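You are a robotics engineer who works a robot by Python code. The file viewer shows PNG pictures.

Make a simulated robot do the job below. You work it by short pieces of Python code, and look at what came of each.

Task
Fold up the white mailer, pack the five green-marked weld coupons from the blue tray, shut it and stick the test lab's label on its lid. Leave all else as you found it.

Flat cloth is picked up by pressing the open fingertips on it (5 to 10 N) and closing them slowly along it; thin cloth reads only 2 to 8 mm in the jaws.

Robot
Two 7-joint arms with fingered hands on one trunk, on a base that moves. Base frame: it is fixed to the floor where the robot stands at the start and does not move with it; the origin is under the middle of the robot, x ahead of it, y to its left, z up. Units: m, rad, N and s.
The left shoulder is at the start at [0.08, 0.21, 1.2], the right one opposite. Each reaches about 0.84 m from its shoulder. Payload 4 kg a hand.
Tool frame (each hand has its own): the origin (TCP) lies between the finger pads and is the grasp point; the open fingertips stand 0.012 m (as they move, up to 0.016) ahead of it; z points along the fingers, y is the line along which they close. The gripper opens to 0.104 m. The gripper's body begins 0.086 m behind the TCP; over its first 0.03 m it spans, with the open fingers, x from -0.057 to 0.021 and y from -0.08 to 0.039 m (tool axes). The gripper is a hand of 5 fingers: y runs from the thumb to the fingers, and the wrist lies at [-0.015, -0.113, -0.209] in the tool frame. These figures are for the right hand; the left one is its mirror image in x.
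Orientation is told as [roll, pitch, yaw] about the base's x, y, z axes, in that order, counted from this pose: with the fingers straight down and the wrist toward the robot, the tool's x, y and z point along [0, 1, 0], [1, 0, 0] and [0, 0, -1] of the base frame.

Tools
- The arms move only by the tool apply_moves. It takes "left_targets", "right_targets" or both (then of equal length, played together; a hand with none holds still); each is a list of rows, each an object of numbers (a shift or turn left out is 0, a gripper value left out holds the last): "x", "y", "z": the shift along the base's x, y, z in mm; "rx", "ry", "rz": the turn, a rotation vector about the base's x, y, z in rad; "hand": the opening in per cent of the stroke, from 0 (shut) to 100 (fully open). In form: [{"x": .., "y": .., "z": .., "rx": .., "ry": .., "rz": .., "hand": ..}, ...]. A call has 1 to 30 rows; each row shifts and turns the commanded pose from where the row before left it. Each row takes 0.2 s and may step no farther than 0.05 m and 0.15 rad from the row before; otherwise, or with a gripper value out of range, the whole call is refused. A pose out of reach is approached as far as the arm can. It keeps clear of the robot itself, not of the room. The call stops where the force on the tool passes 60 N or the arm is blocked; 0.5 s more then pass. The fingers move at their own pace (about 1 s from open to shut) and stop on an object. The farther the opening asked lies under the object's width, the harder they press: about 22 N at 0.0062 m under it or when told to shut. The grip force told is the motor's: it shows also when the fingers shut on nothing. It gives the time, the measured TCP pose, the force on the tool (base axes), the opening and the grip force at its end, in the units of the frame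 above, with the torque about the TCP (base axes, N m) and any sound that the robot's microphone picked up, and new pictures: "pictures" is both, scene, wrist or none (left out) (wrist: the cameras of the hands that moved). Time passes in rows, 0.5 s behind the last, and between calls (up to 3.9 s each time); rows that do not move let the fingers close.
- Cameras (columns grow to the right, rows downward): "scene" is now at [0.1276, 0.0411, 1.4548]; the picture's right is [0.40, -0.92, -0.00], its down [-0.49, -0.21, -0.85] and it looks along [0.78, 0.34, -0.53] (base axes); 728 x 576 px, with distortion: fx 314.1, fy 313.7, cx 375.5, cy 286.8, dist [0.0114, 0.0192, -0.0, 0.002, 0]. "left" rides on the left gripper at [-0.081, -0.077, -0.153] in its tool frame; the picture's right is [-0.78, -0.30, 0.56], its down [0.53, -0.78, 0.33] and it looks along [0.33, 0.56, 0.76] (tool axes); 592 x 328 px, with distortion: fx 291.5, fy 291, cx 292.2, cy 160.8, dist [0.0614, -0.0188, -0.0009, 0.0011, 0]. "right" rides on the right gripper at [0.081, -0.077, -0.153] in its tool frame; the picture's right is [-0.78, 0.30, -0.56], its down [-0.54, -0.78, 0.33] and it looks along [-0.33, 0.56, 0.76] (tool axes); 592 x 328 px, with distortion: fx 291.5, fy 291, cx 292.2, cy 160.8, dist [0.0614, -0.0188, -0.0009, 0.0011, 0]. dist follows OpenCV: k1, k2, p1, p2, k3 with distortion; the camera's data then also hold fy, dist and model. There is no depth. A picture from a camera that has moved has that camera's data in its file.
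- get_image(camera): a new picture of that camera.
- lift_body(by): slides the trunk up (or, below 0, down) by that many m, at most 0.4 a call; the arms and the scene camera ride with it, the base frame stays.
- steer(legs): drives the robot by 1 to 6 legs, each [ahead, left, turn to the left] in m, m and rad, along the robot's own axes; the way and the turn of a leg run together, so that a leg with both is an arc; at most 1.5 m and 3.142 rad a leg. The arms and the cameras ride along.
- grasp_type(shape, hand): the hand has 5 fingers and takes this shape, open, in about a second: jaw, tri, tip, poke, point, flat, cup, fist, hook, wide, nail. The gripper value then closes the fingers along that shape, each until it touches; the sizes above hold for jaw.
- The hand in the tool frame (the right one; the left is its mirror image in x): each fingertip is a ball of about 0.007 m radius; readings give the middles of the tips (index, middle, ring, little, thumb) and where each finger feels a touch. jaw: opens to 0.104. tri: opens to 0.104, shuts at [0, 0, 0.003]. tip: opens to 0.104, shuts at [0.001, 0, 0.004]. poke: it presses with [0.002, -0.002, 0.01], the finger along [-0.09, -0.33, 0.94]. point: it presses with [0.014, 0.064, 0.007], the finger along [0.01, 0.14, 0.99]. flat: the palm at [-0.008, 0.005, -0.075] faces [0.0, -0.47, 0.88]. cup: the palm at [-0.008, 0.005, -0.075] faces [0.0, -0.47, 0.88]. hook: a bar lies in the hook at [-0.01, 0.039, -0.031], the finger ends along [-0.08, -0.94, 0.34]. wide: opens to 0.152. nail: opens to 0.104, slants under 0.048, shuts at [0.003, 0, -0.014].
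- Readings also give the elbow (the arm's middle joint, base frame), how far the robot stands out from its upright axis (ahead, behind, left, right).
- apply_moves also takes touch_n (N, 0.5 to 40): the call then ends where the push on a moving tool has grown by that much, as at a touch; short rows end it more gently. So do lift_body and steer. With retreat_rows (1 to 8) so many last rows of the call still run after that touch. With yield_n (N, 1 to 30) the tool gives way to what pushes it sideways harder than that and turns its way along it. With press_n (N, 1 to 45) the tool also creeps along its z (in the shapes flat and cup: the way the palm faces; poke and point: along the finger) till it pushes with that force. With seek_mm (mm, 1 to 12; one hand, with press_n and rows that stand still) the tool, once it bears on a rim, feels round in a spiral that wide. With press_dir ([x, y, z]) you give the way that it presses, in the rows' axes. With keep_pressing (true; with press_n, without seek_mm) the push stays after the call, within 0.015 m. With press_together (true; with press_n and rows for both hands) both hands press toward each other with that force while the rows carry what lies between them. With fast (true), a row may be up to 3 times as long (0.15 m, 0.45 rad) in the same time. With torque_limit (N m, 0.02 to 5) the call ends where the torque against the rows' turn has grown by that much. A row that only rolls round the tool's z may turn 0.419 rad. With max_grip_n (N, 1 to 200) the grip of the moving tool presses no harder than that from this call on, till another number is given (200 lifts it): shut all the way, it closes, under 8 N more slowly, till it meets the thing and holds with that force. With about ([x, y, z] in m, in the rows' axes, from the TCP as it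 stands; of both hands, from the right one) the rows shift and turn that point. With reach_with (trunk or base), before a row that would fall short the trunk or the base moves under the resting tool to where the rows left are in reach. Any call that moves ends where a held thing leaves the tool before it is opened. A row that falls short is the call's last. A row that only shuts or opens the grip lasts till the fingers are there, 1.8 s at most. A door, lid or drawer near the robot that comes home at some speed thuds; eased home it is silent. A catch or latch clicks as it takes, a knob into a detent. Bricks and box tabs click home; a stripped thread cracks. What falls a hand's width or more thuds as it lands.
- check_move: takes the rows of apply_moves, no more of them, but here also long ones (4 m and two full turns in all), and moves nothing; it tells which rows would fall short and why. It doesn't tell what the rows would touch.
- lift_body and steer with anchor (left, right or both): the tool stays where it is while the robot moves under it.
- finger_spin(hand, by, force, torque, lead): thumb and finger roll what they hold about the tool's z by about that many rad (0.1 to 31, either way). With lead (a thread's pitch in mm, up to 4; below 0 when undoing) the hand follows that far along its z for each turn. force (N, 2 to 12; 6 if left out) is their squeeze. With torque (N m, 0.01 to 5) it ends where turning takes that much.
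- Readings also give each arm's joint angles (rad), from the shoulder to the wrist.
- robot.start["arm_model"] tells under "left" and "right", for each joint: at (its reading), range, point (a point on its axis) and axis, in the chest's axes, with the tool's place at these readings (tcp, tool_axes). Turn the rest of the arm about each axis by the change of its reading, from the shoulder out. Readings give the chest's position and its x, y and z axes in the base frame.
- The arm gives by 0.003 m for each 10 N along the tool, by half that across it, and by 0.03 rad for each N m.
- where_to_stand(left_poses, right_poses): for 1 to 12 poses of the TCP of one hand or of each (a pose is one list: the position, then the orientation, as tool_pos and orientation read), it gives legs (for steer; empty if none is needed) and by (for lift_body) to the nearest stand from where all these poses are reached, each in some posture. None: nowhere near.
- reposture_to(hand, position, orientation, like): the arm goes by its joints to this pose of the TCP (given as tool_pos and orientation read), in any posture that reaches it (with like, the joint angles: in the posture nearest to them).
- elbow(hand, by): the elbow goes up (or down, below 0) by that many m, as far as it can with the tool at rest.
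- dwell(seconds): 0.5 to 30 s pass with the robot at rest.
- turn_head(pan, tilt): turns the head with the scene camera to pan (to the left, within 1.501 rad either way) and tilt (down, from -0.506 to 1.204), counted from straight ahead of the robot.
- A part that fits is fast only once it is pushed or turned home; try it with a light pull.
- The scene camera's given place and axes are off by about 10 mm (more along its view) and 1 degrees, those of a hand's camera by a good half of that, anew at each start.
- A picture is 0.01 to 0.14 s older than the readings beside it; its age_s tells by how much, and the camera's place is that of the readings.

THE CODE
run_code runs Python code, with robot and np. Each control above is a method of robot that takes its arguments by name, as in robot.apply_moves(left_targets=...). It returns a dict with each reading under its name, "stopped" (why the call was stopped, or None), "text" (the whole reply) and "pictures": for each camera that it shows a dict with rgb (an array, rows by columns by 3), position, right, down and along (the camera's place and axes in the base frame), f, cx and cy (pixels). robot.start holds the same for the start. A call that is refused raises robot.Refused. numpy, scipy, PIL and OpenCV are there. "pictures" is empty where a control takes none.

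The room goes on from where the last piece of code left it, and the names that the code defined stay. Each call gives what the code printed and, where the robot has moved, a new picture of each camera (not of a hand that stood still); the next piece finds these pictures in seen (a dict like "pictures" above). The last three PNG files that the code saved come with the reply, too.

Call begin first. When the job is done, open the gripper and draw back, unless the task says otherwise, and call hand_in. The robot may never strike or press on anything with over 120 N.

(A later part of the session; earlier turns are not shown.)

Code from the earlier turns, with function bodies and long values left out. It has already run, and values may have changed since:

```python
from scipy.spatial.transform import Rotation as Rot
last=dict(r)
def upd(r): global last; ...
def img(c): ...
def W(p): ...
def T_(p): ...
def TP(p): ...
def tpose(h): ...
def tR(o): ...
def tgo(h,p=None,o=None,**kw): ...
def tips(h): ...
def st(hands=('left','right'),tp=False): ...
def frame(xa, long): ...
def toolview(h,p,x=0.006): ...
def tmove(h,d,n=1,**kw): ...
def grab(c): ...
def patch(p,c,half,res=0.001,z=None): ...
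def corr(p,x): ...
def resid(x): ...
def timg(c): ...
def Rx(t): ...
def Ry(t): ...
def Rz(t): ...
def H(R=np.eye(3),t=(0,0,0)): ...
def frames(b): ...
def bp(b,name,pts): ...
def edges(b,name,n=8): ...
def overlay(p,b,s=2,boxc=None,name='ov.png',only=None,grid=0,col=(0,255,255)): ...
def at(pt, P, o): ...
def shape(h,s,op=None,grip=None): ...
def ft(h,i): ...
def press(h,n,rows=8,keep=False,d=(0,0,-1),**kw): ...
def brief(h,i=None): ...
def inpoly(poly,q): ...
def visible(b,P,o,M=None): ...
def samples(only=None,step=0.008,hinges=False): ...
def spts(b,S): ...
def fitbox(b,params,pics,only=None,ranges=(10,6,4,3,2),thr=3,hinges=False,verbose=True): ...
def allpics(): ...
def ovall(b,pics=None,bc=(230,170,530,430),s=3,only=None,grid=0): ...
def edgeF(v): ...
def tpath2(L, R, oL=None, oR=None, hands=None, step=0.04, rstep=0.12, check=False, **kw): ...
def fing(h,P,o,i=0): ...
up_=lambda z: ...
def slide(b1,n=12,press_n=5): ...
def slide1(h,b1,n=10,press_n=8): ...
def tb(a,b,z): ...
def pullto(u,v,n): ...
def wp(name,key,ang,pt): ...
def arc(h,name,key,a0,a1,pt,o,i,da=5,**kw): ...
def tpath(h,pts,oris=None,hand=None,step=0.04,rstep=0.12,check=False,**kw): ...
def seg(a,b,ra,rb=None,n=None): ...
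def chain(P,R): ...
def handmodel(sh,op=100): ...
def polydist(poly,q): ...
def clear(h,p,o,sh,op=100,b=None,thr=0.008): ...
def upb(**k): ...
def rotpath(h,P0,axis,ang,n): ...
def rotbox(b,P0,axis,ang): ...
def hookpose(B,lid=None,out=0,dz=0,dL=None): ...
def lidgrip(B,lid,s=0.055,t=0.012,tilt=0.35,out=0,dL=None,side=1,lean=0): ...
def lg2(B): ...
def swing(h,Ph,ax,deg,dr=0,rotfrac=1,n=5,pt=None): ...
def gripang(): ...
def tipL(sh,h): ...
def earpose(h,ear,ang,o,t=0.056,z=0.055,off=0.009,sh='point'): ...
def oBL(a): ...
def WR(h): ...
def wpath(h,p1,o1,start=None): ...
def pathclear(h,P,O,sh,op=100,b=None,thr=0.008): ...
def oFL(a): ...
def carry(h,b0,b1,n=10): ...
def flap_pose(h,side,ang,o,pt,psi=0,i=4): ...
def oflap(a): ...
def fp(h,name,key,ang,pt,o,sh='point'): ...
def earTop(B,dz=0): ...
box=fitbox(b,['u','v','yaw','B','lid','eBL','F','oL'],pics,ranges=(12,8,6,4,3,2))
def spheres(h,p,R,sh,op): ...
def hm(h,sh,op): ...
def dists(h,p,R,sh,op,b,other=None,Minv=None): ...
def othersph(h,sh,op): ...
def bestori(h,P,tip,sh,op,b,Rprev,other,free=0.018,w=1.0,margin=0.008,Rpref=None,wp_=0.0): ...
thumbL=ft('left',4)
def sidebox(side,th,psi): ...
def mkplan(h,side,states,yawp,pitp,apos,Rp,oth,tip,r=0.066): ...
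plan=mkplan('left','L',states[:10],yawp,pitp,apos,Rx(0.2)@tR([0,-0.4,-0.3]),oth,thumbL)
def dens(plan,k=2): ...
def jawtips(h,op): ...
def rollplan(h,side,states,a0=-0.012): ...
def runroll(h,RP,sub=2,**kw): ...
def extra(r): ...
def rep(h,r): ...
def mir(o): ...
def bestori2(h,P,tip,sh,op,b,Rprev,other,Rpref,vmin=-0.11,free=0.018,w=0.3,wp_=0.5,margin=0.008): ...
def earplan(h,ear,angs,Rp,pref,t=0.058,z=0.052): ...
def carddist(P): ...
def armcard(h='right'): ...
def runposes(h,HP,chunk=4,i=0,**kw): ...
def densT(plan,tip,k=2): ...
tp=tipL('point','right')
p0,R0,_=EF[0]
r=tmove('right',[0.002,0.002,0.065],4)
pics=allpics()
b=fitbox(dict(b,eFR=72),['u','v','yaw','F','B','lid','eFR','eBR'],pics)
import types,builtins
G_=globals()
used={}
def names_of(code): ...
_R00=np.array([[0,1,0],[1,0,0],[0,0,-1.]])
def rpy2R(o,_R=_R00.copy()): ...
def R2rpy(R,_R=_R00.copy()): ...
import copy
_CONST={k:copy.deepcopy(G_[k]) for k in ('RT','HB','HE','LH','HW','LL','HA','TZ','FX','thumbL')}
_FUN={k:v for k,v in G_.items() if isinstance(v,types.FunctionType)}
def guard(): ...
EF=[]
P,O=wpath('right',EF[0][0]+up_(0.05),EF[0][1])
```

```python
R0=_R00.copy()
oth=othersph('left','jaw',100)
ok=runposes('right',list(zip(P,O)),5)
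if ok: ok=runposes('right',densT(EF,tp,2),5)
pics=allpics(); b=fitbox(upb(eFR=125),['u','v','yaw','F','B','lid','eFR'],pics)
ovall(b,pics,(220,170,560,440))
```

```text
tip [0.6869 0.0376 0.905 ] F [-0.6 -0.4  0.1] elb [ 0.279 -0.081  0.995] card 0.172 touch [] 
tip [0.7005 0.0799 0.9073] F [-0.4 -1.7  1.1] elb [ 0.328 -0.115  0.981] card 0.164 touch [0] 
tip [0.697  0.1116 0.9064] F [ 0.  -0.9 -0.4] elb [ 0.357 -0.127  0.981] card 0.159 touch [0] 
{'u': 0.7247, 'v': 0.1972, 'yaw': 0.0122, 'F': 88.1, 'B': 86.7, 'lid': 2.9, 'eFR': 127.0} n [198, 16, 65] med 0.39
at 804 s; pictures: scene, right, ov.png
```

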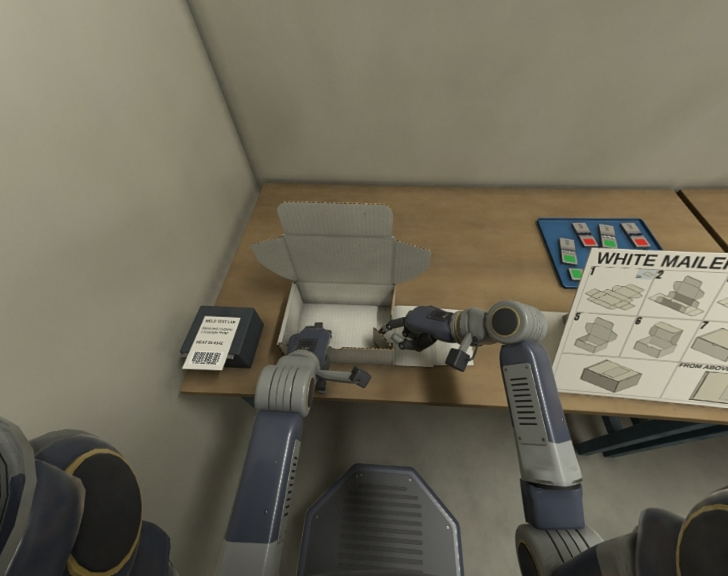

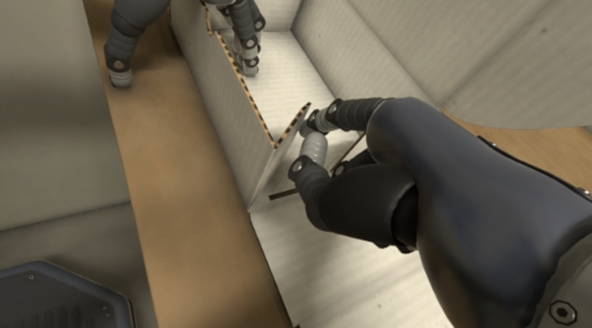

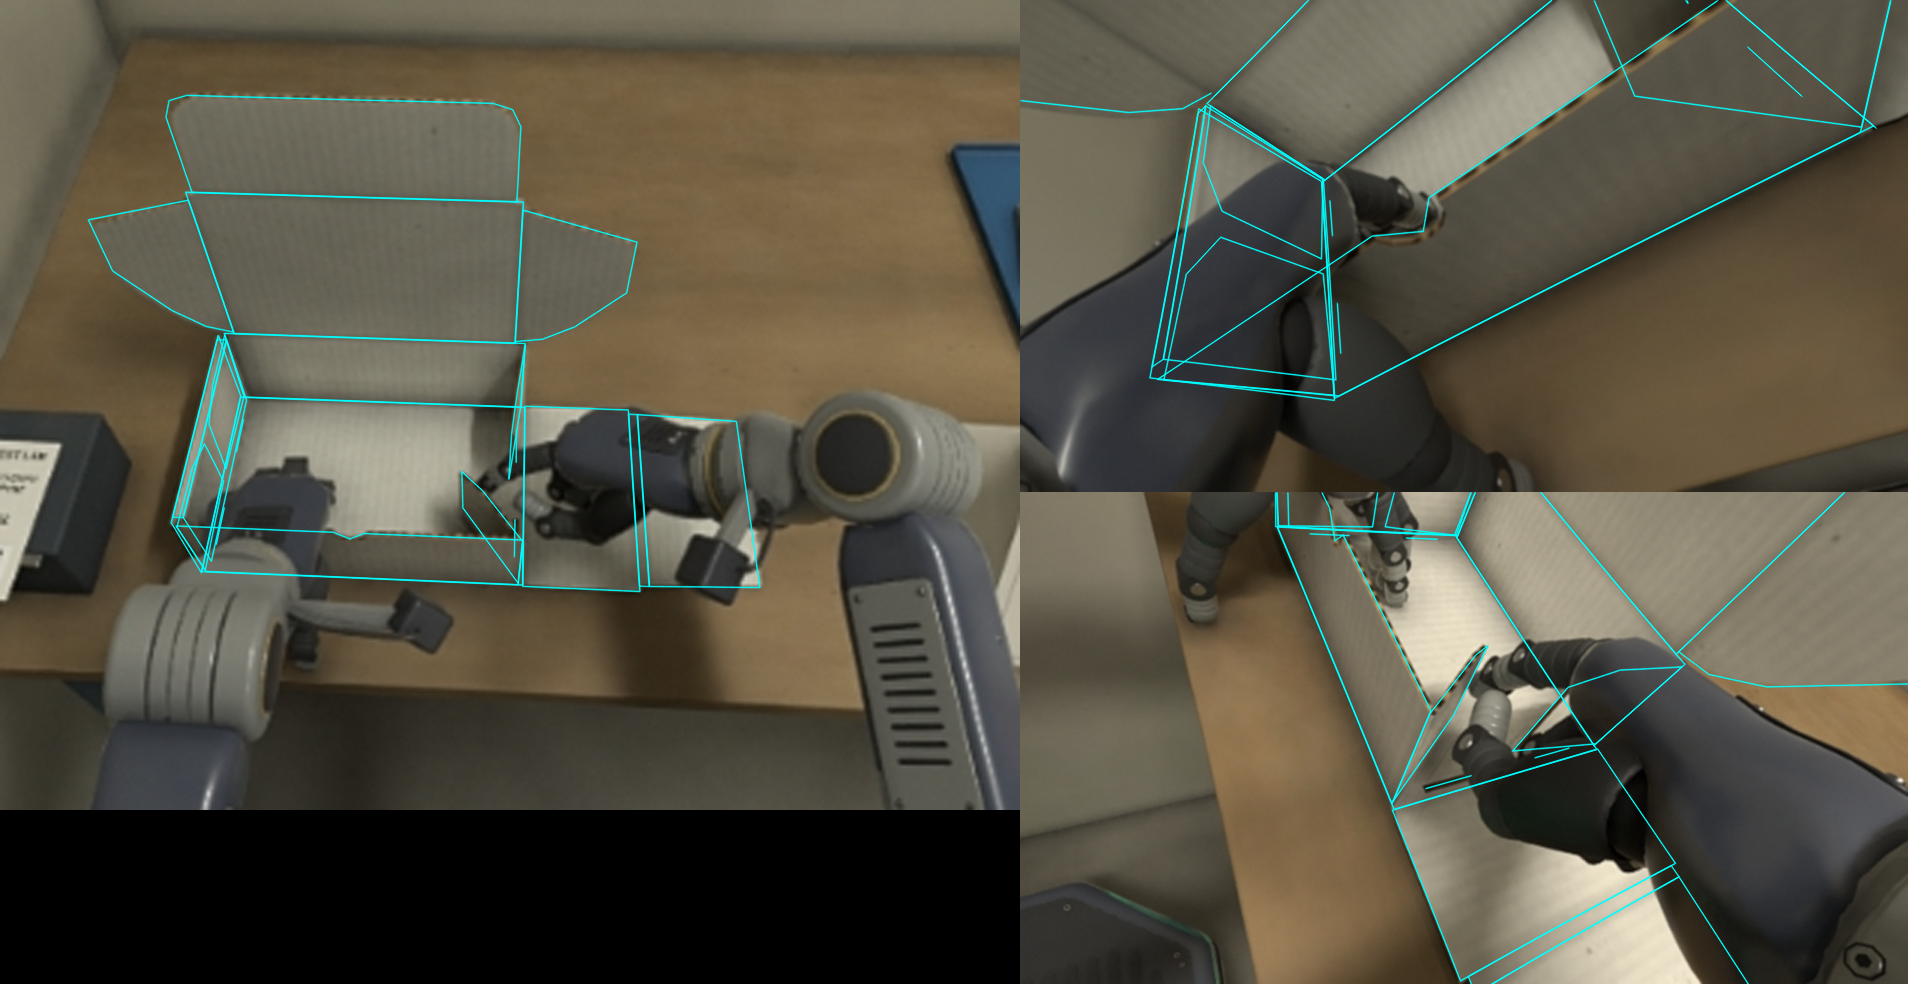

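```python
runposes('right',[EF[4],EF[3],EF[2],EF[1],EF[0]],5)
tmove('right',[-0.01,-0.01,0.06],2)
shape('right','nail',42,16)
pics=allpics(); b=fitbox(dict(b,eFR=88),['u','v','yaw','F','B','lid','eFR','eBR'],pics); box.update(b)
ovall(b,pics,(220,170,560,440))
thumbR=thumbL*[-1,1,1]; print(ft('right',4),thumbR)
Mold=frames(plan[0][2])['base']
STATES=[(28,0),(38,5),(48,10),(58,12),(68,14),(78,16),(88,18),(90,35),(90,50),(90,65)]
def mirplan():
    Mn=frames(box)['base']; X=Mn@np.diag([1,-1,1,1.])@np.linalg.inv(Mold); out=[]
    for (p,R,_),(th,psi) in zip(plan,STATES):
        out.append((X[:3,:3]@p+X[:3,3],X[:3,:3]@R@np.diag([-1,1,1.]),sidebox('R',th,psi)))
    return out
planR=mirplan()
oth=othersph('left','jaw',100)
for s_,(p,R,bb) in zip(STATES,planR):
    w=p+R@WR('right'); Mi=np.linalg.inv(frames(bb)['iR']); 
    print(s_,np.round(R2rpy(R),2),'thumb in panel',np.round(Mi[:3,:3]@(p+R@thumbR)+Mi[:3,3],3),'wr',np.round(w,3),round(float(carddist(w)[0]),3),round(dists('right',p,R,'nail',42,bb,oth)[3].min(),3),clear('right',p,R,'nail',42,bb,0.003))
for pit in (-0.3,-0.42,-0.55):
  for z in (0.008,0.011,0.014):
    o=[0,pit,0.2]; p=at(thumbR,tb(-0.085,-0.268,z),o); print(pit,z,clear('right',p,o,'nail',42,box,0.006))
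```

```text
tip [0.6839 0.0371 0.9074] F [ 0.3  0.4 -0.9] elb [ 0.276 -0.076  0.994] card 0.173 touch [] 
{'u': 0.7252, 'v': 0.1976, 'yaw': 0.0133, 'F': 87.8, 'B': 86.8, 'lid': 3.0, 'eFR': 90.0, 'eBR': 94.4} n [195, 16, 81] med 0.28
[ 0.001  -0.0284 -0.0145] [ 0.0015 -0.0297 -0.0152]
(28, 0) [-0.1  -0.61  0.38] thumb in panel [-0.056 -0.066 -0.009] wr [ 0.505 -0.126  1.029] 0.207 0.051 [('thumb', 'iR', 1)]
(38, 5) [-0.03 -0.56  0.52] thumb in panel [-0.056 -0.066 -0.009] wr [ 0.527 -0.139  1.067] 0.201 0.081 [('thumb', 'iR', 1)]
(48, 10) [-0.08 -0.45  0.73] thumb in panel [-0.056 -0.066 -0.009] wr [ 0.553 -0.128  1.109] 0.204 0.107 [('thumb', 'iR', 1)]
(58, 12) [-0.06 -0.39  0.91] thumb in panel [-0.056 -0.066 -0.009] wr [ 0.582 -0.119  1.135] 0.197 0.115 [('thumb', 'iR', 0)]
(68, 14) [-0.02 -0.36  1.06] thumb in panel [-0.052 -0.066 -0.009] wr [ 0.615 -0.104  1.152] 0.189 0.106 [('thumb', 'iR', 0)]
(78, 16) [-0.01 -0.35  1.21] thumb in panel [-0.045 -0.066 -0.009] wr [ 0.645 -0.082  1.16 ] 0.188 0.099 [('thumb', 'iR', 0)]
(88, 18) [-0.   -0.35  1.32] thumb in panel [-0.038 -0.066 -0.009] wr [ 0.668 -0.055  1.161] 0.197 0.086 [('thumb', 'iR', 0)]
(90, 35) [-0.   -0.28  1.39] thumb in panel [-0.035 -0.066 -0.009] wr [ 0.683 -0.02   1.164] 0.223 0.061 [('thumb', 'iR', 0)]
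(90, 50) [-0.   -0.15  1.45] thumb in panel [-0.035 -0.066 -0.009] wr [0.694 0.017 1.17 ] 0.256 0.038 [('thumb', 'iR', 0)]
(90, 65) [-0.    0.    1.46] thumb in panel [-0.035 -0.066 -0.009] wr [0.697 0.057 1.171] 0.293 0.015 [('thumb', 'iR', 0)]
-0.3 0.008 [('thumb', 'table', 0)]
-0.3 0.011 [('thumb', 'table', 3)]
-0.3 0.014 [('thumb', 'table', 6)]
-0.42 0.008 [('thumb', 'table', -3)]
-0.42 0.011 [('thumb', 'table', 0)]
-0.42 0.014 [('thumb', 'table', 3)]
-0.55 0.008 [('thumb', 'table', -7)]
-0.55 0.011 [('thumb', 'table', -4)]
-0.55 0.014 [('thumb', 'table', -1)]
at 811 s; pictures: scene, right, ov.png
```

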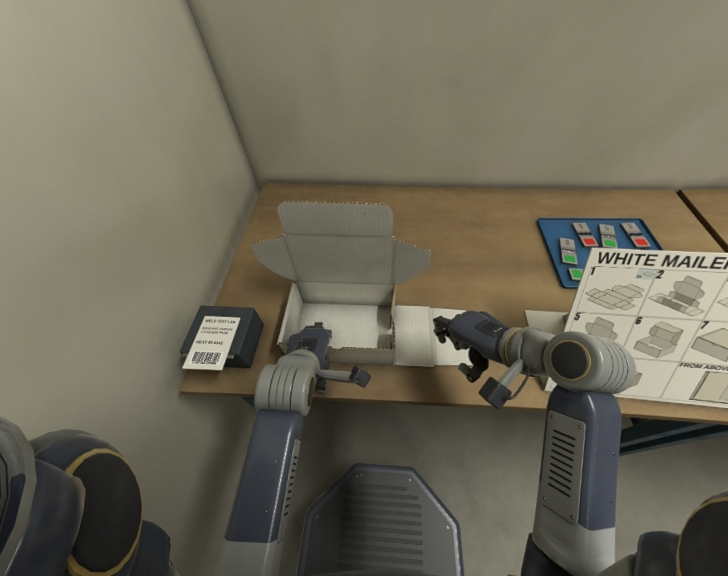

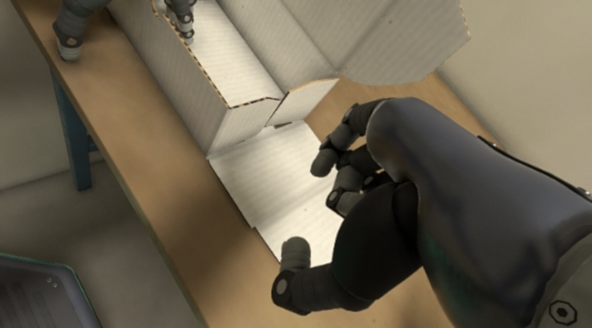

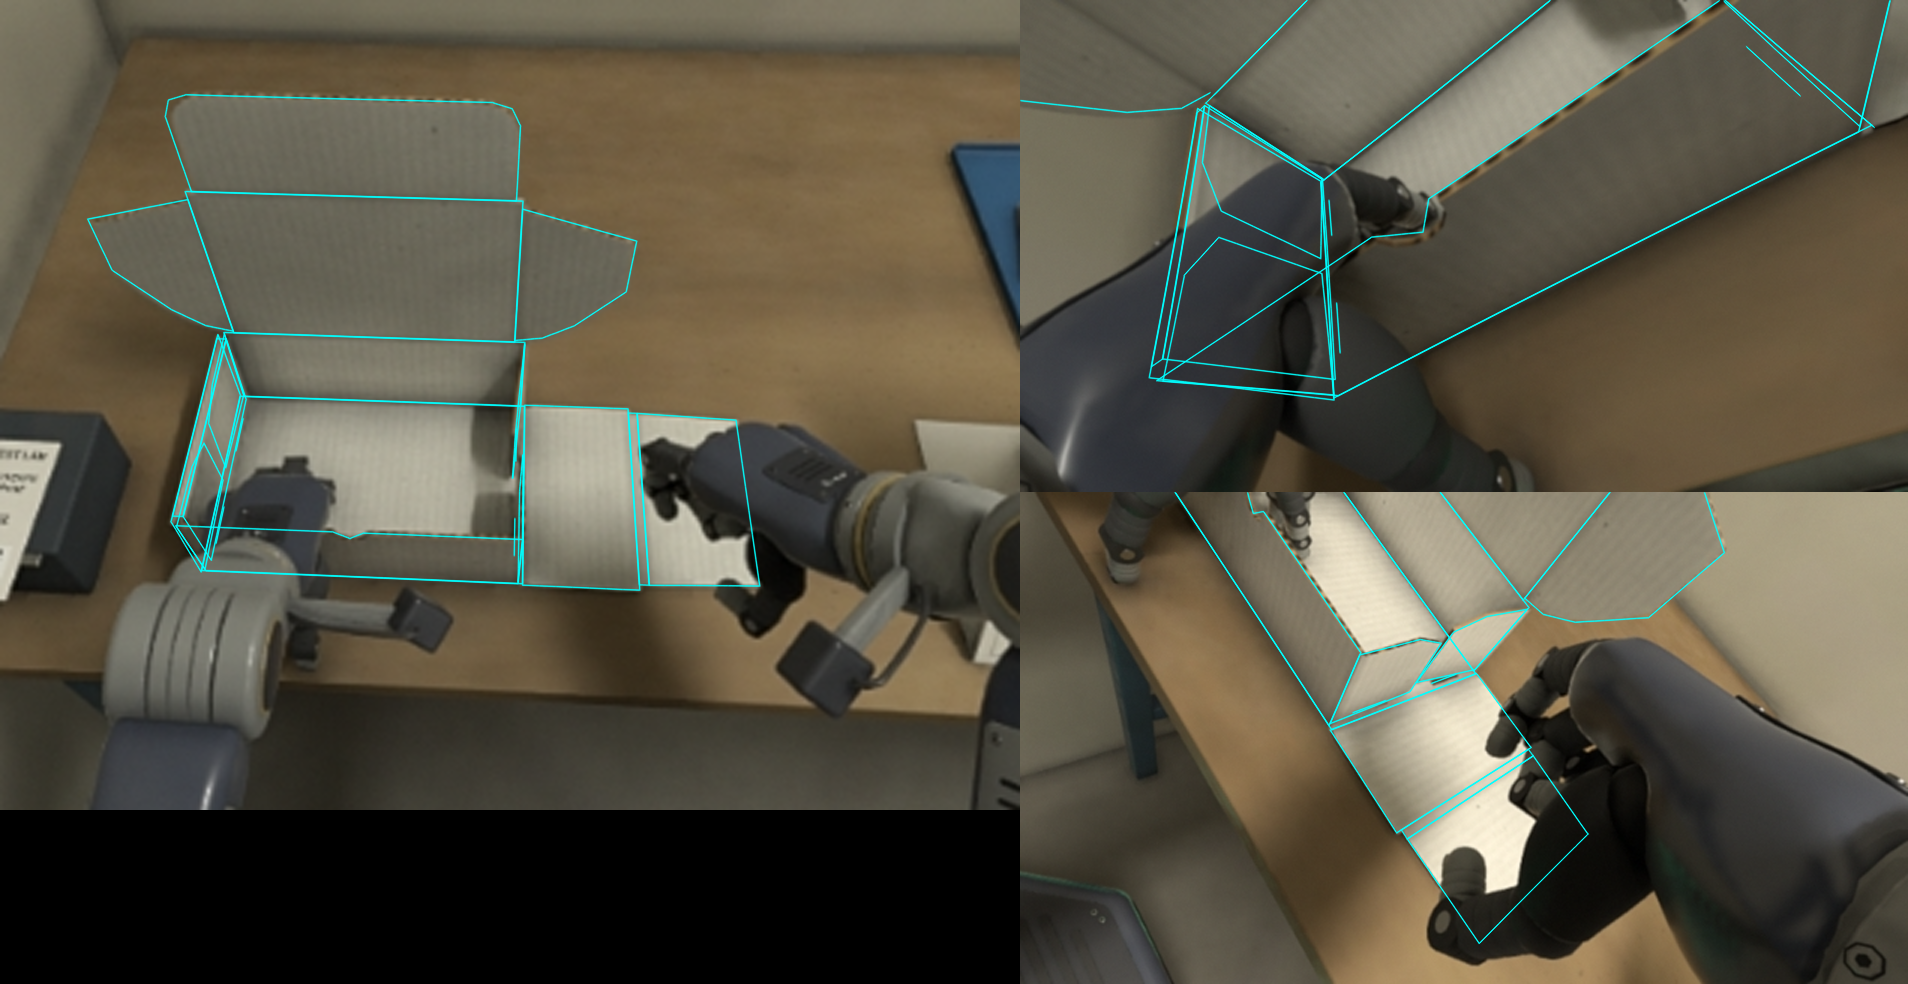

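```python
guard()
oHk=[0,-0.42,0.2+box['yaw']]; pHk=at(thumbR,tb(-0.094,-0.268,0.016),oHk)
P,O=wpath('right',pHk+up_(0.05),oHk); P.append(pHk); O.append(tR(oHk)); print(pathclear('right',P,O,'nail',42))
runposes('right',list(zip(P,O)),6,4)
r=tmove('left',[0,0,0.02],1)
pP=tb(-0.076,0.03,0.055); tgo('left',pP,[0,-0.08,box['yaw']])
r=upd(robot.apply_moves(left_targets=[{'hand':25}]+[{}]*2)); r=upd(robot.apply_moves(left_targets=[{'hand':0}]+[{}]*3,max_grip_n=12)); rep('left',r)
Pb=tb(0.076,0,0.0); axb=frames(box)['base'][:3,1]
P,O=rotpath('left',Pb,axb,0.21,6); tpath('left',P,O); rep('left',last)
pics=allpics(); bt=fitbox(rotbox(box,Pb,axb,0.2),['u','v','yaw','z','pitch','roll','F','B','lid','oR'],pics)
ovall(bt,pics,(220,170,560,440))
print(bp(bt,'iR',[(-0.069,-0.062,0),(-0.069,-0.078,0)]),tips('right')[[0,4]])
```

```text
{('thumb', 'table'): 5}
tip [ 0.6344 -0.0701  0.9133] F [-0.4 -0.4  0. ] elb [ 0.197 -0.049  1.041] card 0.145 touch [] 
tip [ 0.6345 -0.075   0.8691] F [-0.   0.8 -1.2] elb [ 0.198 -0.06   1.037] card 0.133 touch [] 
left w 0.0 g 12.6 F [ 0.9 -1.3 -0.1] p [0.6457 0.2283 0.9042] tips [0.6509 0.2377 0.8997 0.6382 0.2267 0.9009]  
left w 0.0 g 11.8 F [ 0.6 -0.6  0.4] p [0.663  0.2286 0.9356] tips [0.6679 0.2401 0.9306 0.655  0.227  0.9339]  
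{'u': 0.7291, 'v': 0.2047, 'yaw': 0.1548, 'z': 0.8687, 'pitch': 0.2207, 'roll': -0.008, 'F': 89.1, 'B': 87.1, 'lid': 2.6, 'oR': -0.1} n [193, 33, 36] med 0.23
[[ 0.7043 -0.0702  0.8857]
 [ 0.7068 -0.086   0.8858]] [[ 0.6912 -0.0622  0.8918]
 [ 0.6369 -0.0736  0.8689]]
at 823 s; pictures: scene, right, left, ov.png
```

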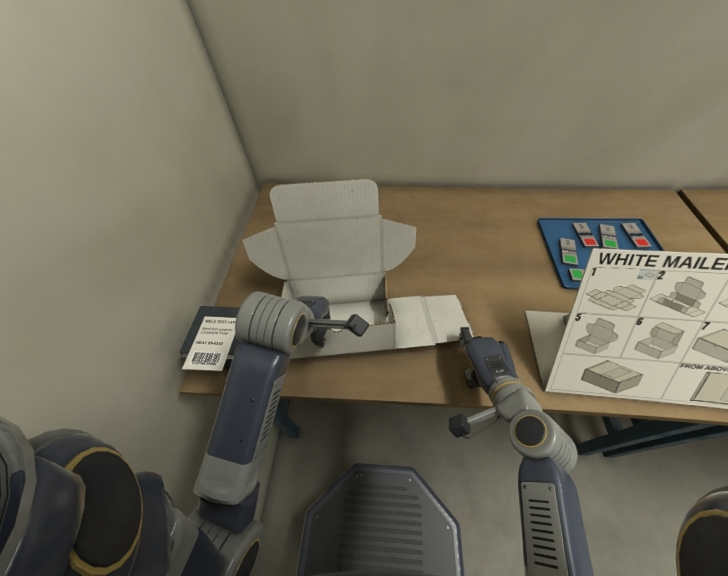

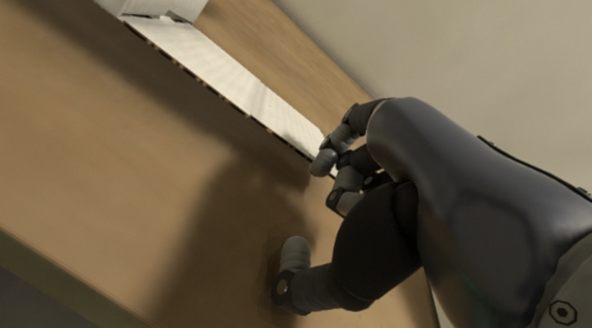

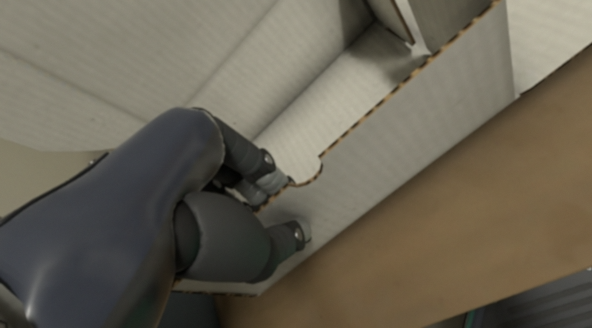

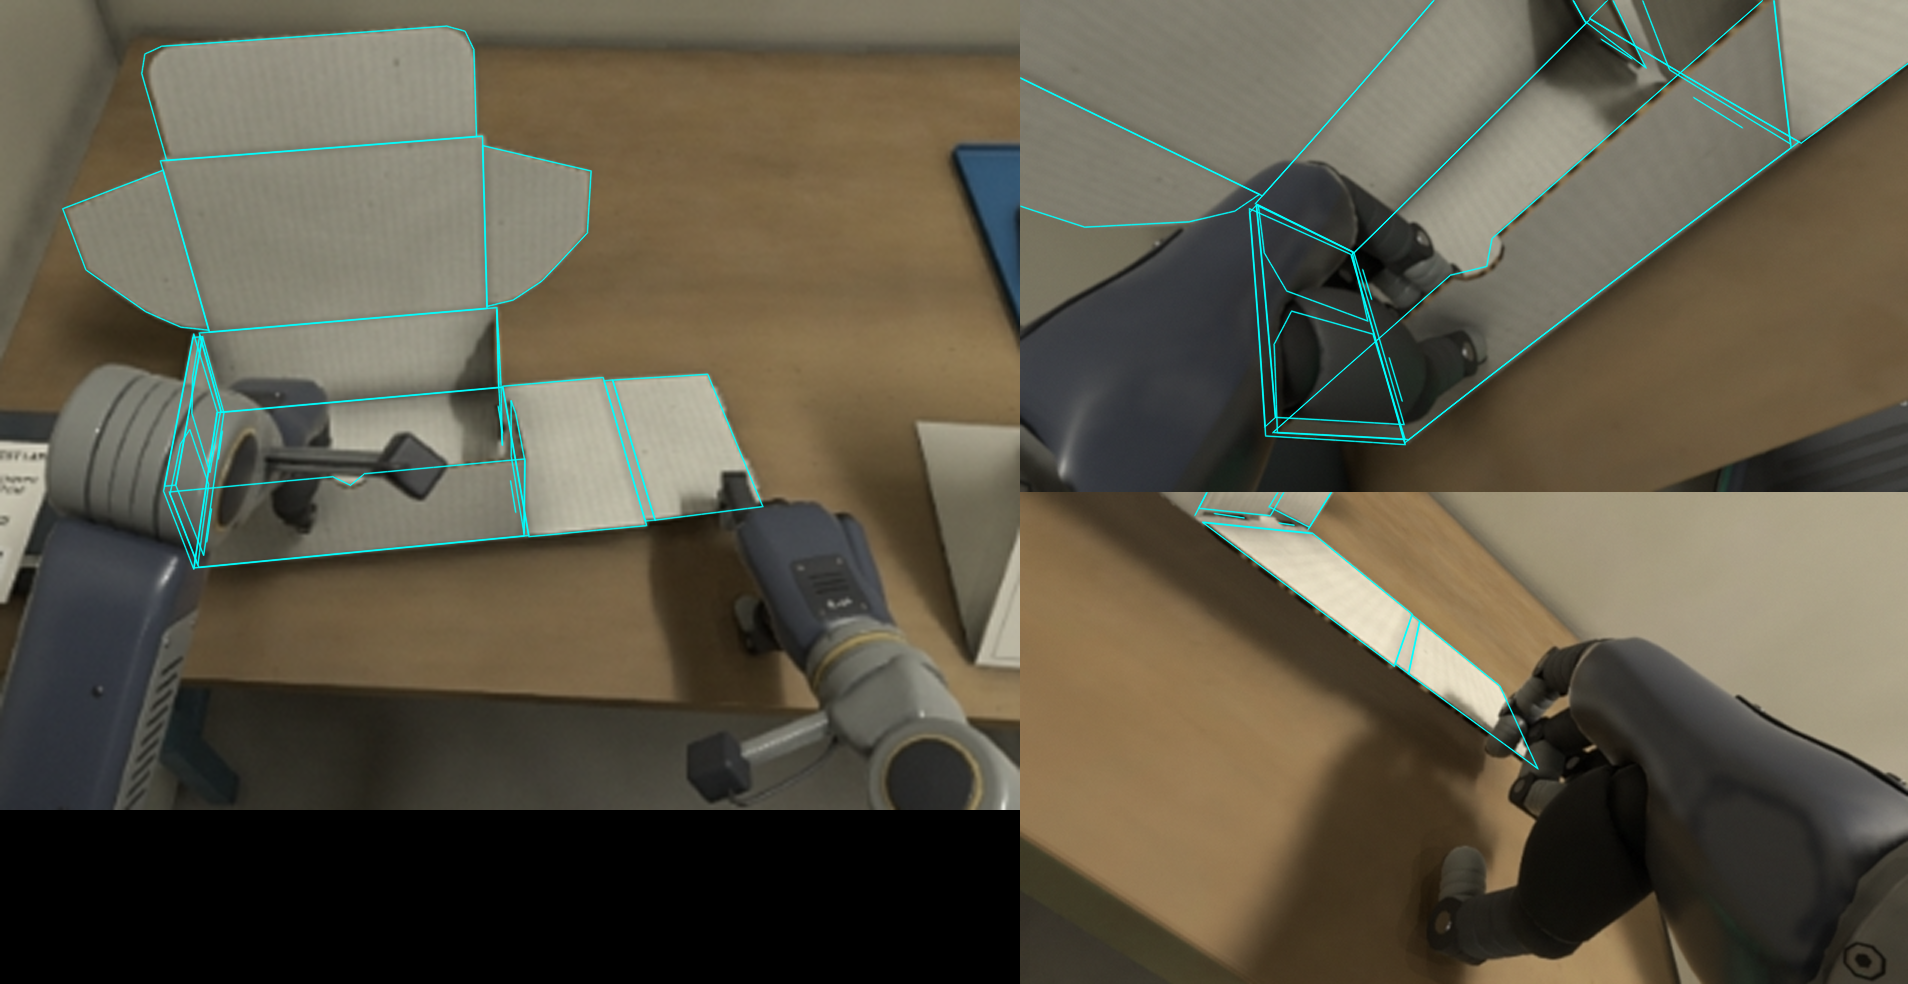

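```python
oHk=[0,-0.42,0.2+bt['yaw']]
def thp(a,z):
    P=bp(bt,'iR',(a,-0.062,0)); P[2]=z; return at(thumbR,P,oHk)
path=[thp(-0.14,0.882),thp(-0.10,0.880),thp(-0.088,0.870),thp(-0.075,0.866),thp(-0.053,0.866)]
for p in path: print(clear('right',p,oHk,'nail',42,bt,0.006))
if all(d>1 for p in path for _,_,d in clear('right',p,oHk,'nail',42,bt,0.006)):
    runposes('right',[(p,tR(oHk)) for p in path],2,4,step=0.015)
pics=allpics(); bt=fitbox(bt,['u','v','yaw','z','pitch','roll','F','B','lid','oR'],pics)
ovall(bt,pics,(220,170,560,440))
```

```text
[]
[]
[('middle', 'iR', 5)]
[('index', 'iR', 6), ('middle', 'iR', 4), ('thumb', 'table', 5)]
[('thumb', 'iR', 2), ('thumb', 'table', 5)]
tip [ 0.674  -0.0755  0.8792] F [-0.4 -0.3 -0.6] elb [ 0.238 -0.09   1.009] card 0.121 touch [] 
tip [ 0.6948 -0.0729  0.8681] F [ 0.6 -0.  -0.2] elb [ 0.257 -0.096  0.998] card 0.116 touch [] 
tip [ 0.7203 -0.0676  0.8652] F [ 0.   0.4 -0.2] elb [ 0.28  -0.104  0.991] card 0.114 touch [] 
{'u': 0.7296, 'v': 0.2053, 'yaw': 0.1582, 'z': 0.8693, 'pitch': 0.2273, 'roll': -0.011, 'F': 88.1, 'B': 87.8, 'lid': 2.2, 'oR': -0.2} n [189, 33, 42] med 0.25
at 827 s; pictures: scene, right, ov.png
```

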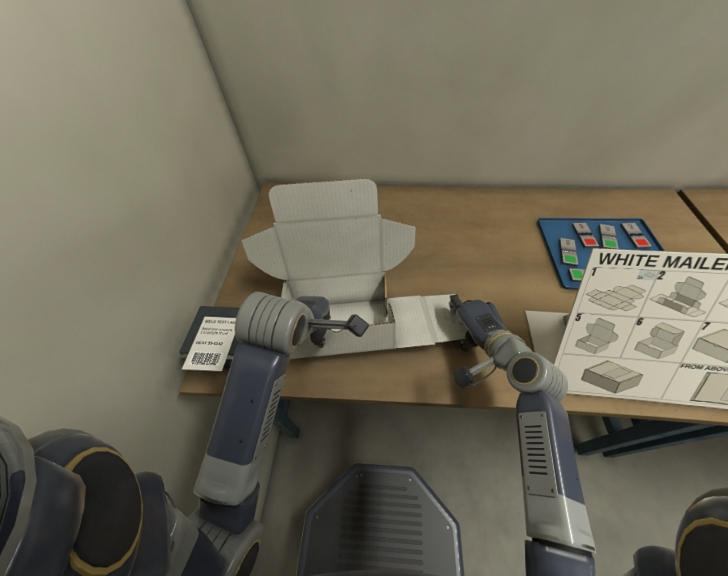

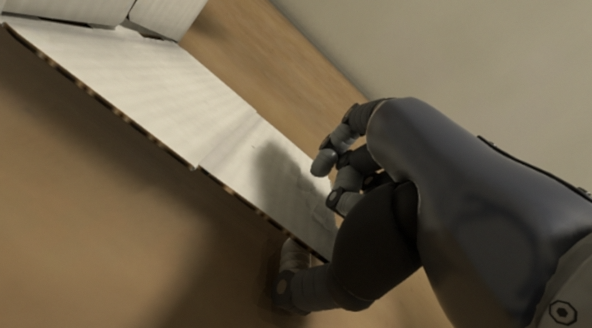

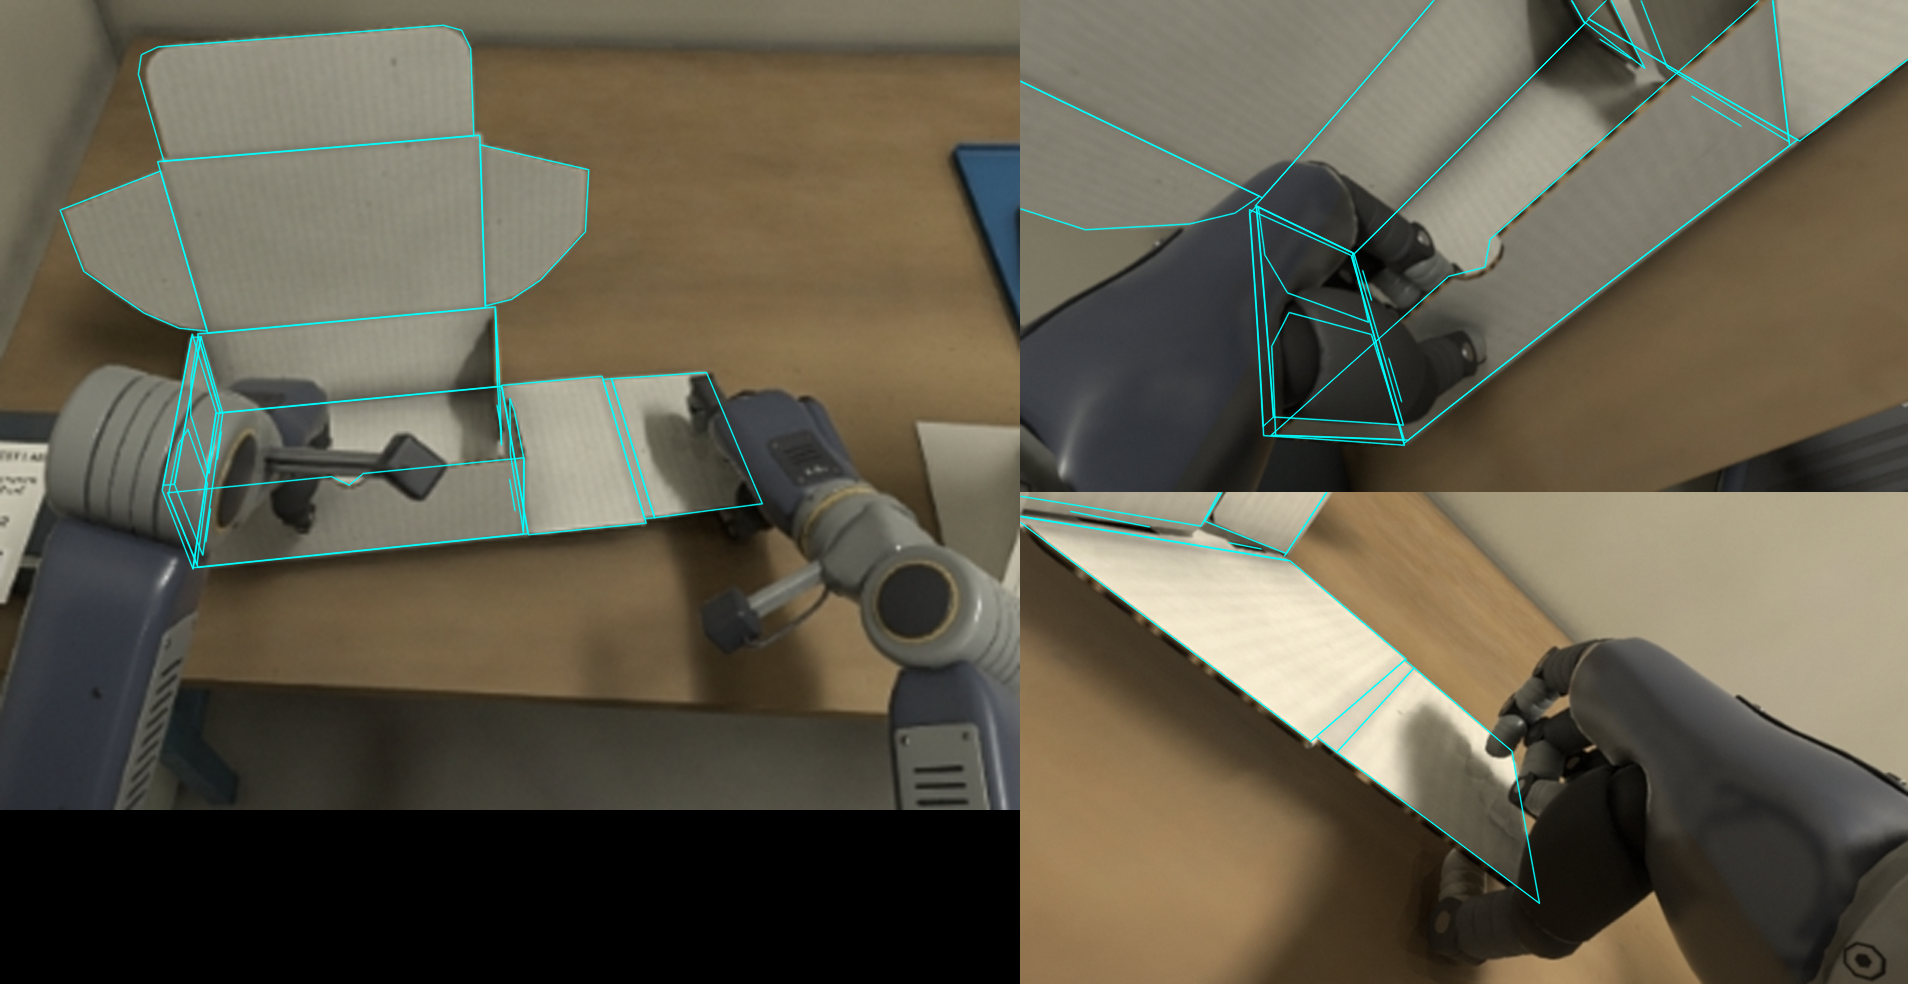

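```python
Pb=bp(bt,'base',(0.076,0,-0.0015)); axb=np.array([-np.sin(bt['yaw']),np.cos(bt['yaw']),0])
P,O=rotpath('left',Pb,axb,-0.215,6); tpath('left',P,O); rep('left',last); brief('right',4)
pics=allpics(); b=fitbox(dict(rotbox(bt,Pb,axb,-0.215),oR=8),['u','v','yaw','z','pitch','roll','F','B','lid','oR'],pics)
r=upd(robot.apply_moves(left_targets=[{'hand':100}]+[{}]*2,max_grip_n=200))
box.update(b); box.update(z=0.852,pitch=0,roll=0)
oH=[0,-0.05,min(box['yaw'],0.2)]; pH=tb(-0.078,0.04,0.016)
tgo('left',pH,oH,step=0.015); r=press('left',20,8,True); st(['left'])
pics=allpics(); b=fitbox(box,['u','v','yaw','F','B','lid','oR'],pics); box.update(b)
ovall(b,pics,(220,170,560,440))
Mi=np.linalg.inv(frames(box)['iR']); print(Mi[:3,:3]@tips('right')[4]+Mi[:3,3])
```

```text
left w 0.0 g 12.5 F [-1.1  0.3  0.2] p [0.65   0.2254 0.9054] tips [0.6545 0.2364 0.9023 0.644  0.2252 0.9014]  
right p [ 0.7529 -0.0571  0.8631] tip [ 0.7203 -0.0679  0.8653] F [ 0.3  0.2 -1. ] touch [None, None, None, None, [0.0035, -0.0265, -0.0223]] 
{'u': 0.73, 'v': 0.206, 'yaw': 0.1753, 'z': 0.8513, 'pitch': -0.0112, 'roll': -0.0106, 'F': 90.8, 'B': 86.4, 'lid': 2.0, 'oR': 7.4} n [200, 27, 35] med 0.28
t 835.1 stopped None
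left jaw p [0.6464 0.2301 0.8614] o [ 0.001 -0.067  0.179] F [-2.9 -0.7 20.2] w 0.1029 g 0.1 q [0.534, -0.497, -0.665, 2.04, -0.485, -0.946, 0.286] elb [0.22  0.234 1.024]
   left_mean force : [-1.24, -0.31, 16.36]
   left_still pressing with : 20
   left_touch : [None, [0.0088, 0.0614, 0.0122], None, None, [-0.0006, -0.0624, 0.007]]
   right_mean force : [-0.01, -0.03, -0.23]
   right_touch : [None, None, None, None, [0.0027, -0.027, -0.0216]]
   left joints allow a turn about the tool's z of : [2.269, 0.0]
{'u': 0.7295, 'v': 0.2063, 'yaw': 0.1739, 'F': 89.0, 'B': 87.0, 'lid': 2.2, 'oR': 8.5} n [201, 13, 38] med 0.26
[-0.0581 -0.0624 -0.009 ]
at 835 s; pictures: scene, left, ov.png
```

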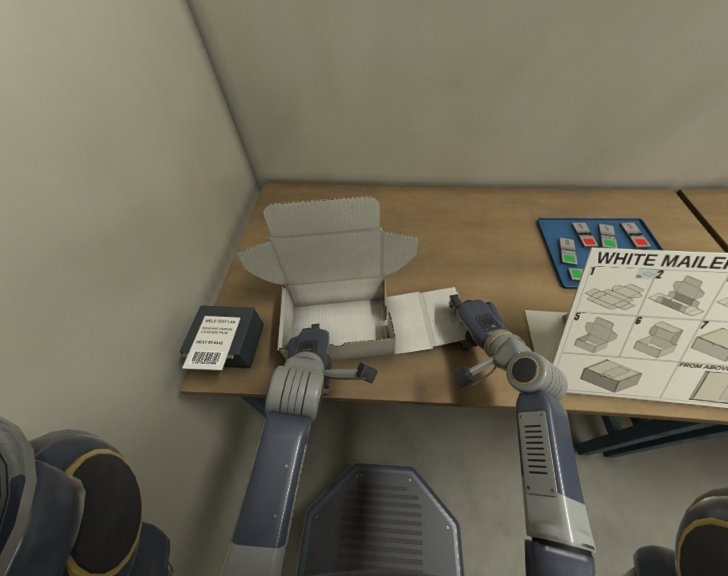

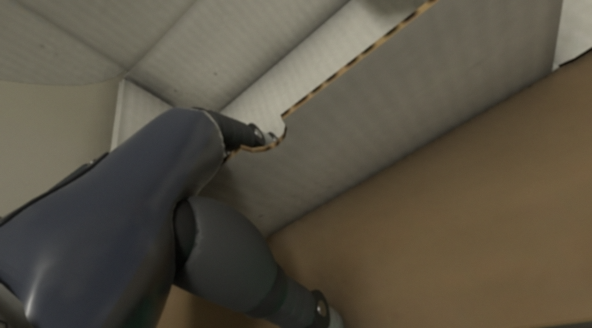

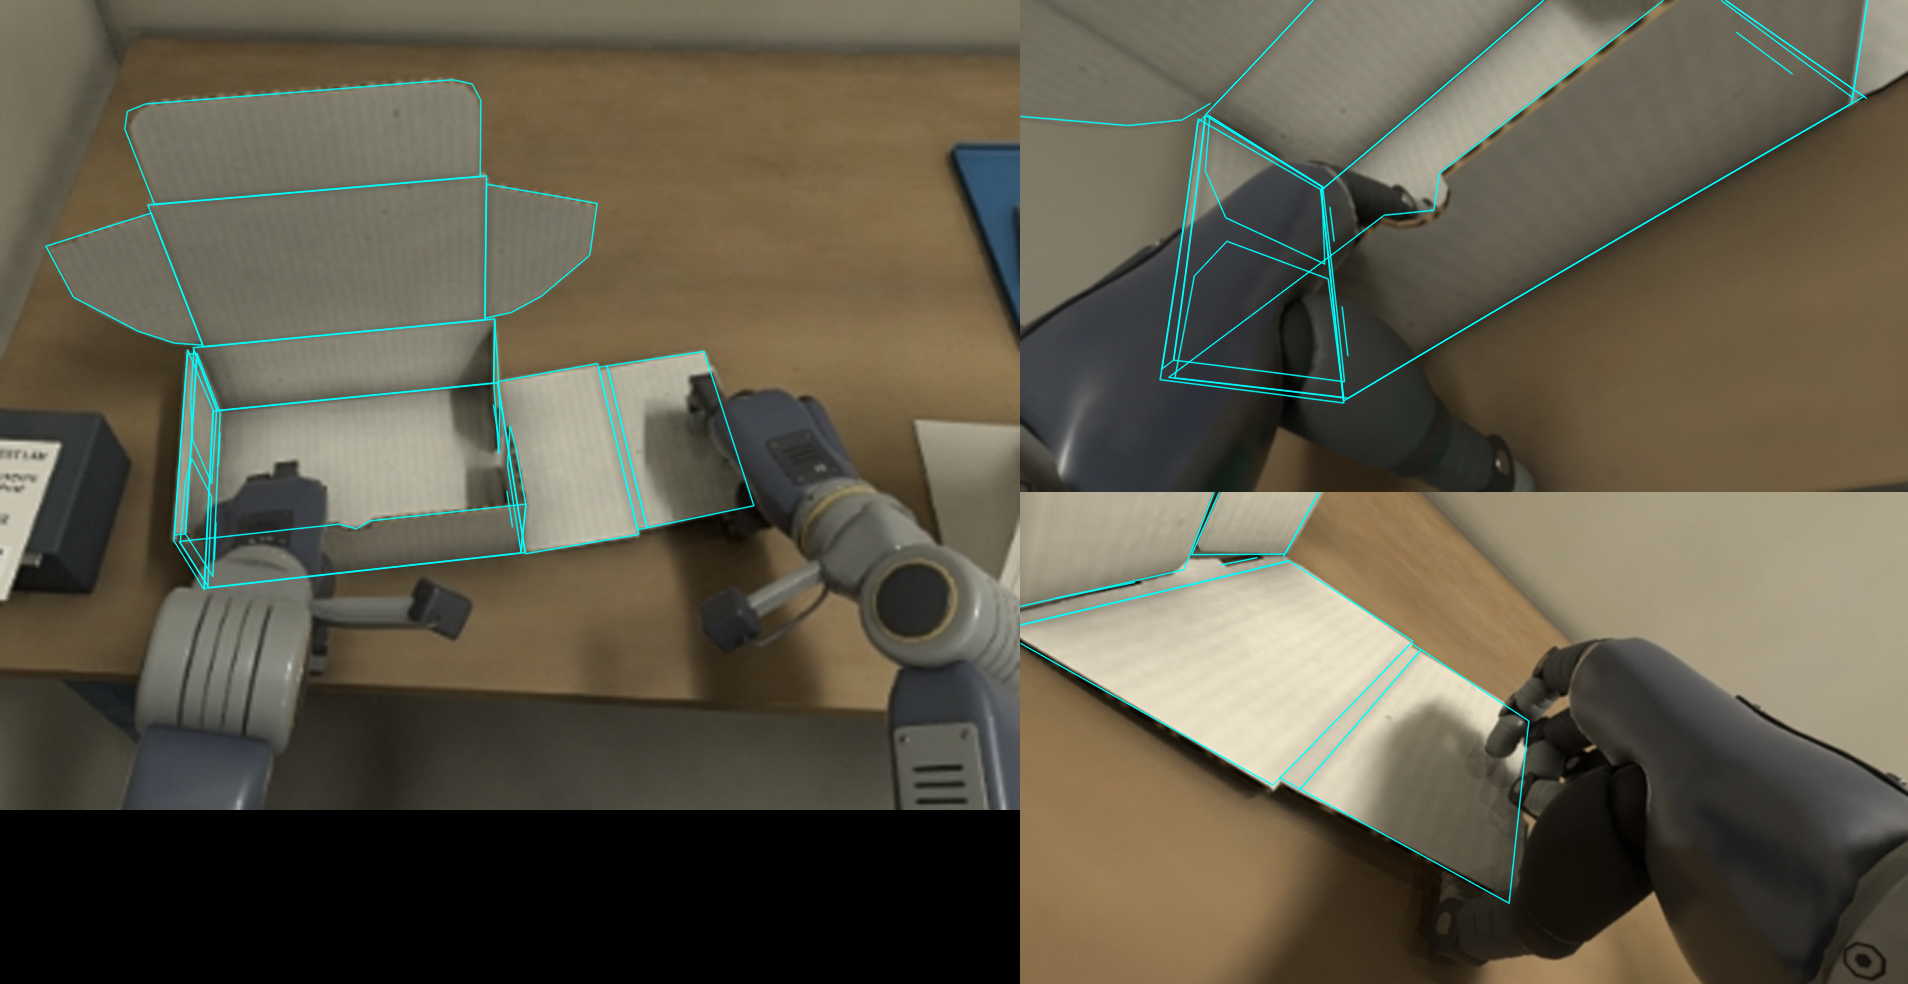

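```python
planR=mirplan(); oth=othersph('left','jaw',100)
p,R=tpose('right'); st0=(p,R,box)
Rm=Rot.from_rotvec(0.5*Rot.from_matrix(planR[0][1]@R.T).as_rotvec()).as_matrix()@R
bb=sidebox('R',18,0); mid=(bp(bb,'iR',(-0.056,-0.065,-0.009))-Rm@thumbR,Rm,bb)
full=[st0,mid]+planR
bad=False
for (p,R,bb) in full[1:]:
    w=p+R@WR('right'); cl=[x for x in clear('right',p,R,'nail',42,bb,0.003) if x[0]!='thumb' or x[2]<-1]; cd=float(carddist(w)[0])
    print(bb['oR'],np.round(w,3),round(cd,3),round(dists('right',p,R,'nail',42,bb,oth)[3].min(),3),cl); bad|=cd<0.09
print(tpath('right',[x[0] for x in full[1:]],[x[1] for x in full[1:]],check=True))
HP=densT(full,thumbR,3)
if not bad: ok=runposes('right',HP[:18],3,4)
pics=allpics(); b=fitbox(sidebox('R',66,12),['u','v','yaw','F','B','lid','oR','sR','iR'],pics)
ovall(b,pics,(220,170,560,440))
```

```text
18 [ 0.572 -0.146  1.019] 0.142 0.028 []
28 [ 0.564 -0.148  1.029] 0.151 0.051 []
38 [ 0.588 -0.158  1.067] 0.145 0.068 []
48 [ 0.611 -0.142  1.109] 0.152 0.073 []
58 [ 0.639 -0.129  1.135] 0.151 0.072 []
68 [ 0.669 -0.109  1.152] 0.151 0.075 []
78 [ 0.695 -0.083  1.16 ] 0.162 0.092 []
88 [ 0.714 -0.053  1.161] 0.183 0.088 []
90 [ 0.722 -0.015  1.164] 0.217 0.064 []
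90 [0.727 0.023 1.17 ] 0.254 0.04 []
90 [0.725 0.063 1.171] 0.294 0.016 []
every row is in reach
right fingertips at the last pose, as now bent (base frame): [[0.725, 0.094, 0.976], [0.731, 0.06, 1.009], [0.747, 0.055, 1.018], [0.758, 0.053, 1.024], [0.719, 0.035, 0.977]]
tip [ 0.718  -0.0678  0.89  ] F [ 0.1 -0.8  0.5] elb [ 0.278 -0.101  0.994] card 0.113 touch [4] 
tip [ 0.7206 -0.0575  0.9181] F [ 0.1 -1.4 -1.2] elb [ 0.27  -0.101  0.994] card 0.122 touch [4] 
tip [ 0.715  -0.039   0.9473] F [ 0.4 -0.1 -0.7] elb [ 0.301 -0.106  0.986] card 0.129 touch [4] 
tip [ 0.7107 -0.0215  0.9707] F [ 0.3 -1.3 -0.8] elb [ 0.34  -0.115  0.979] card 0.141 touch [4] 
tip [0.7096 0.0047 0.9874] F [ 1.5 -0.4  0.4] elb [ 0.385 -0.125  0.981] card 0.15 touch [4] 
tip [0.7063 0.0311 0.9999] F [-0.3 -1.1  0.1] elb [ 0.419 -0.127  0.985] card 0.151 touch [4] 
{'u': 0.7322, 'v': 0.2071, 'yaw': 0.1817, 'F': 87.8, 'B': 89.0, 'lid': -0.1, 'oR': 65.9, 'sR': 20.3, 'iR': -3.2} n [181, 18, 97] med 0.43
at 842 s; pictures: scene, right, left, ov.png
```

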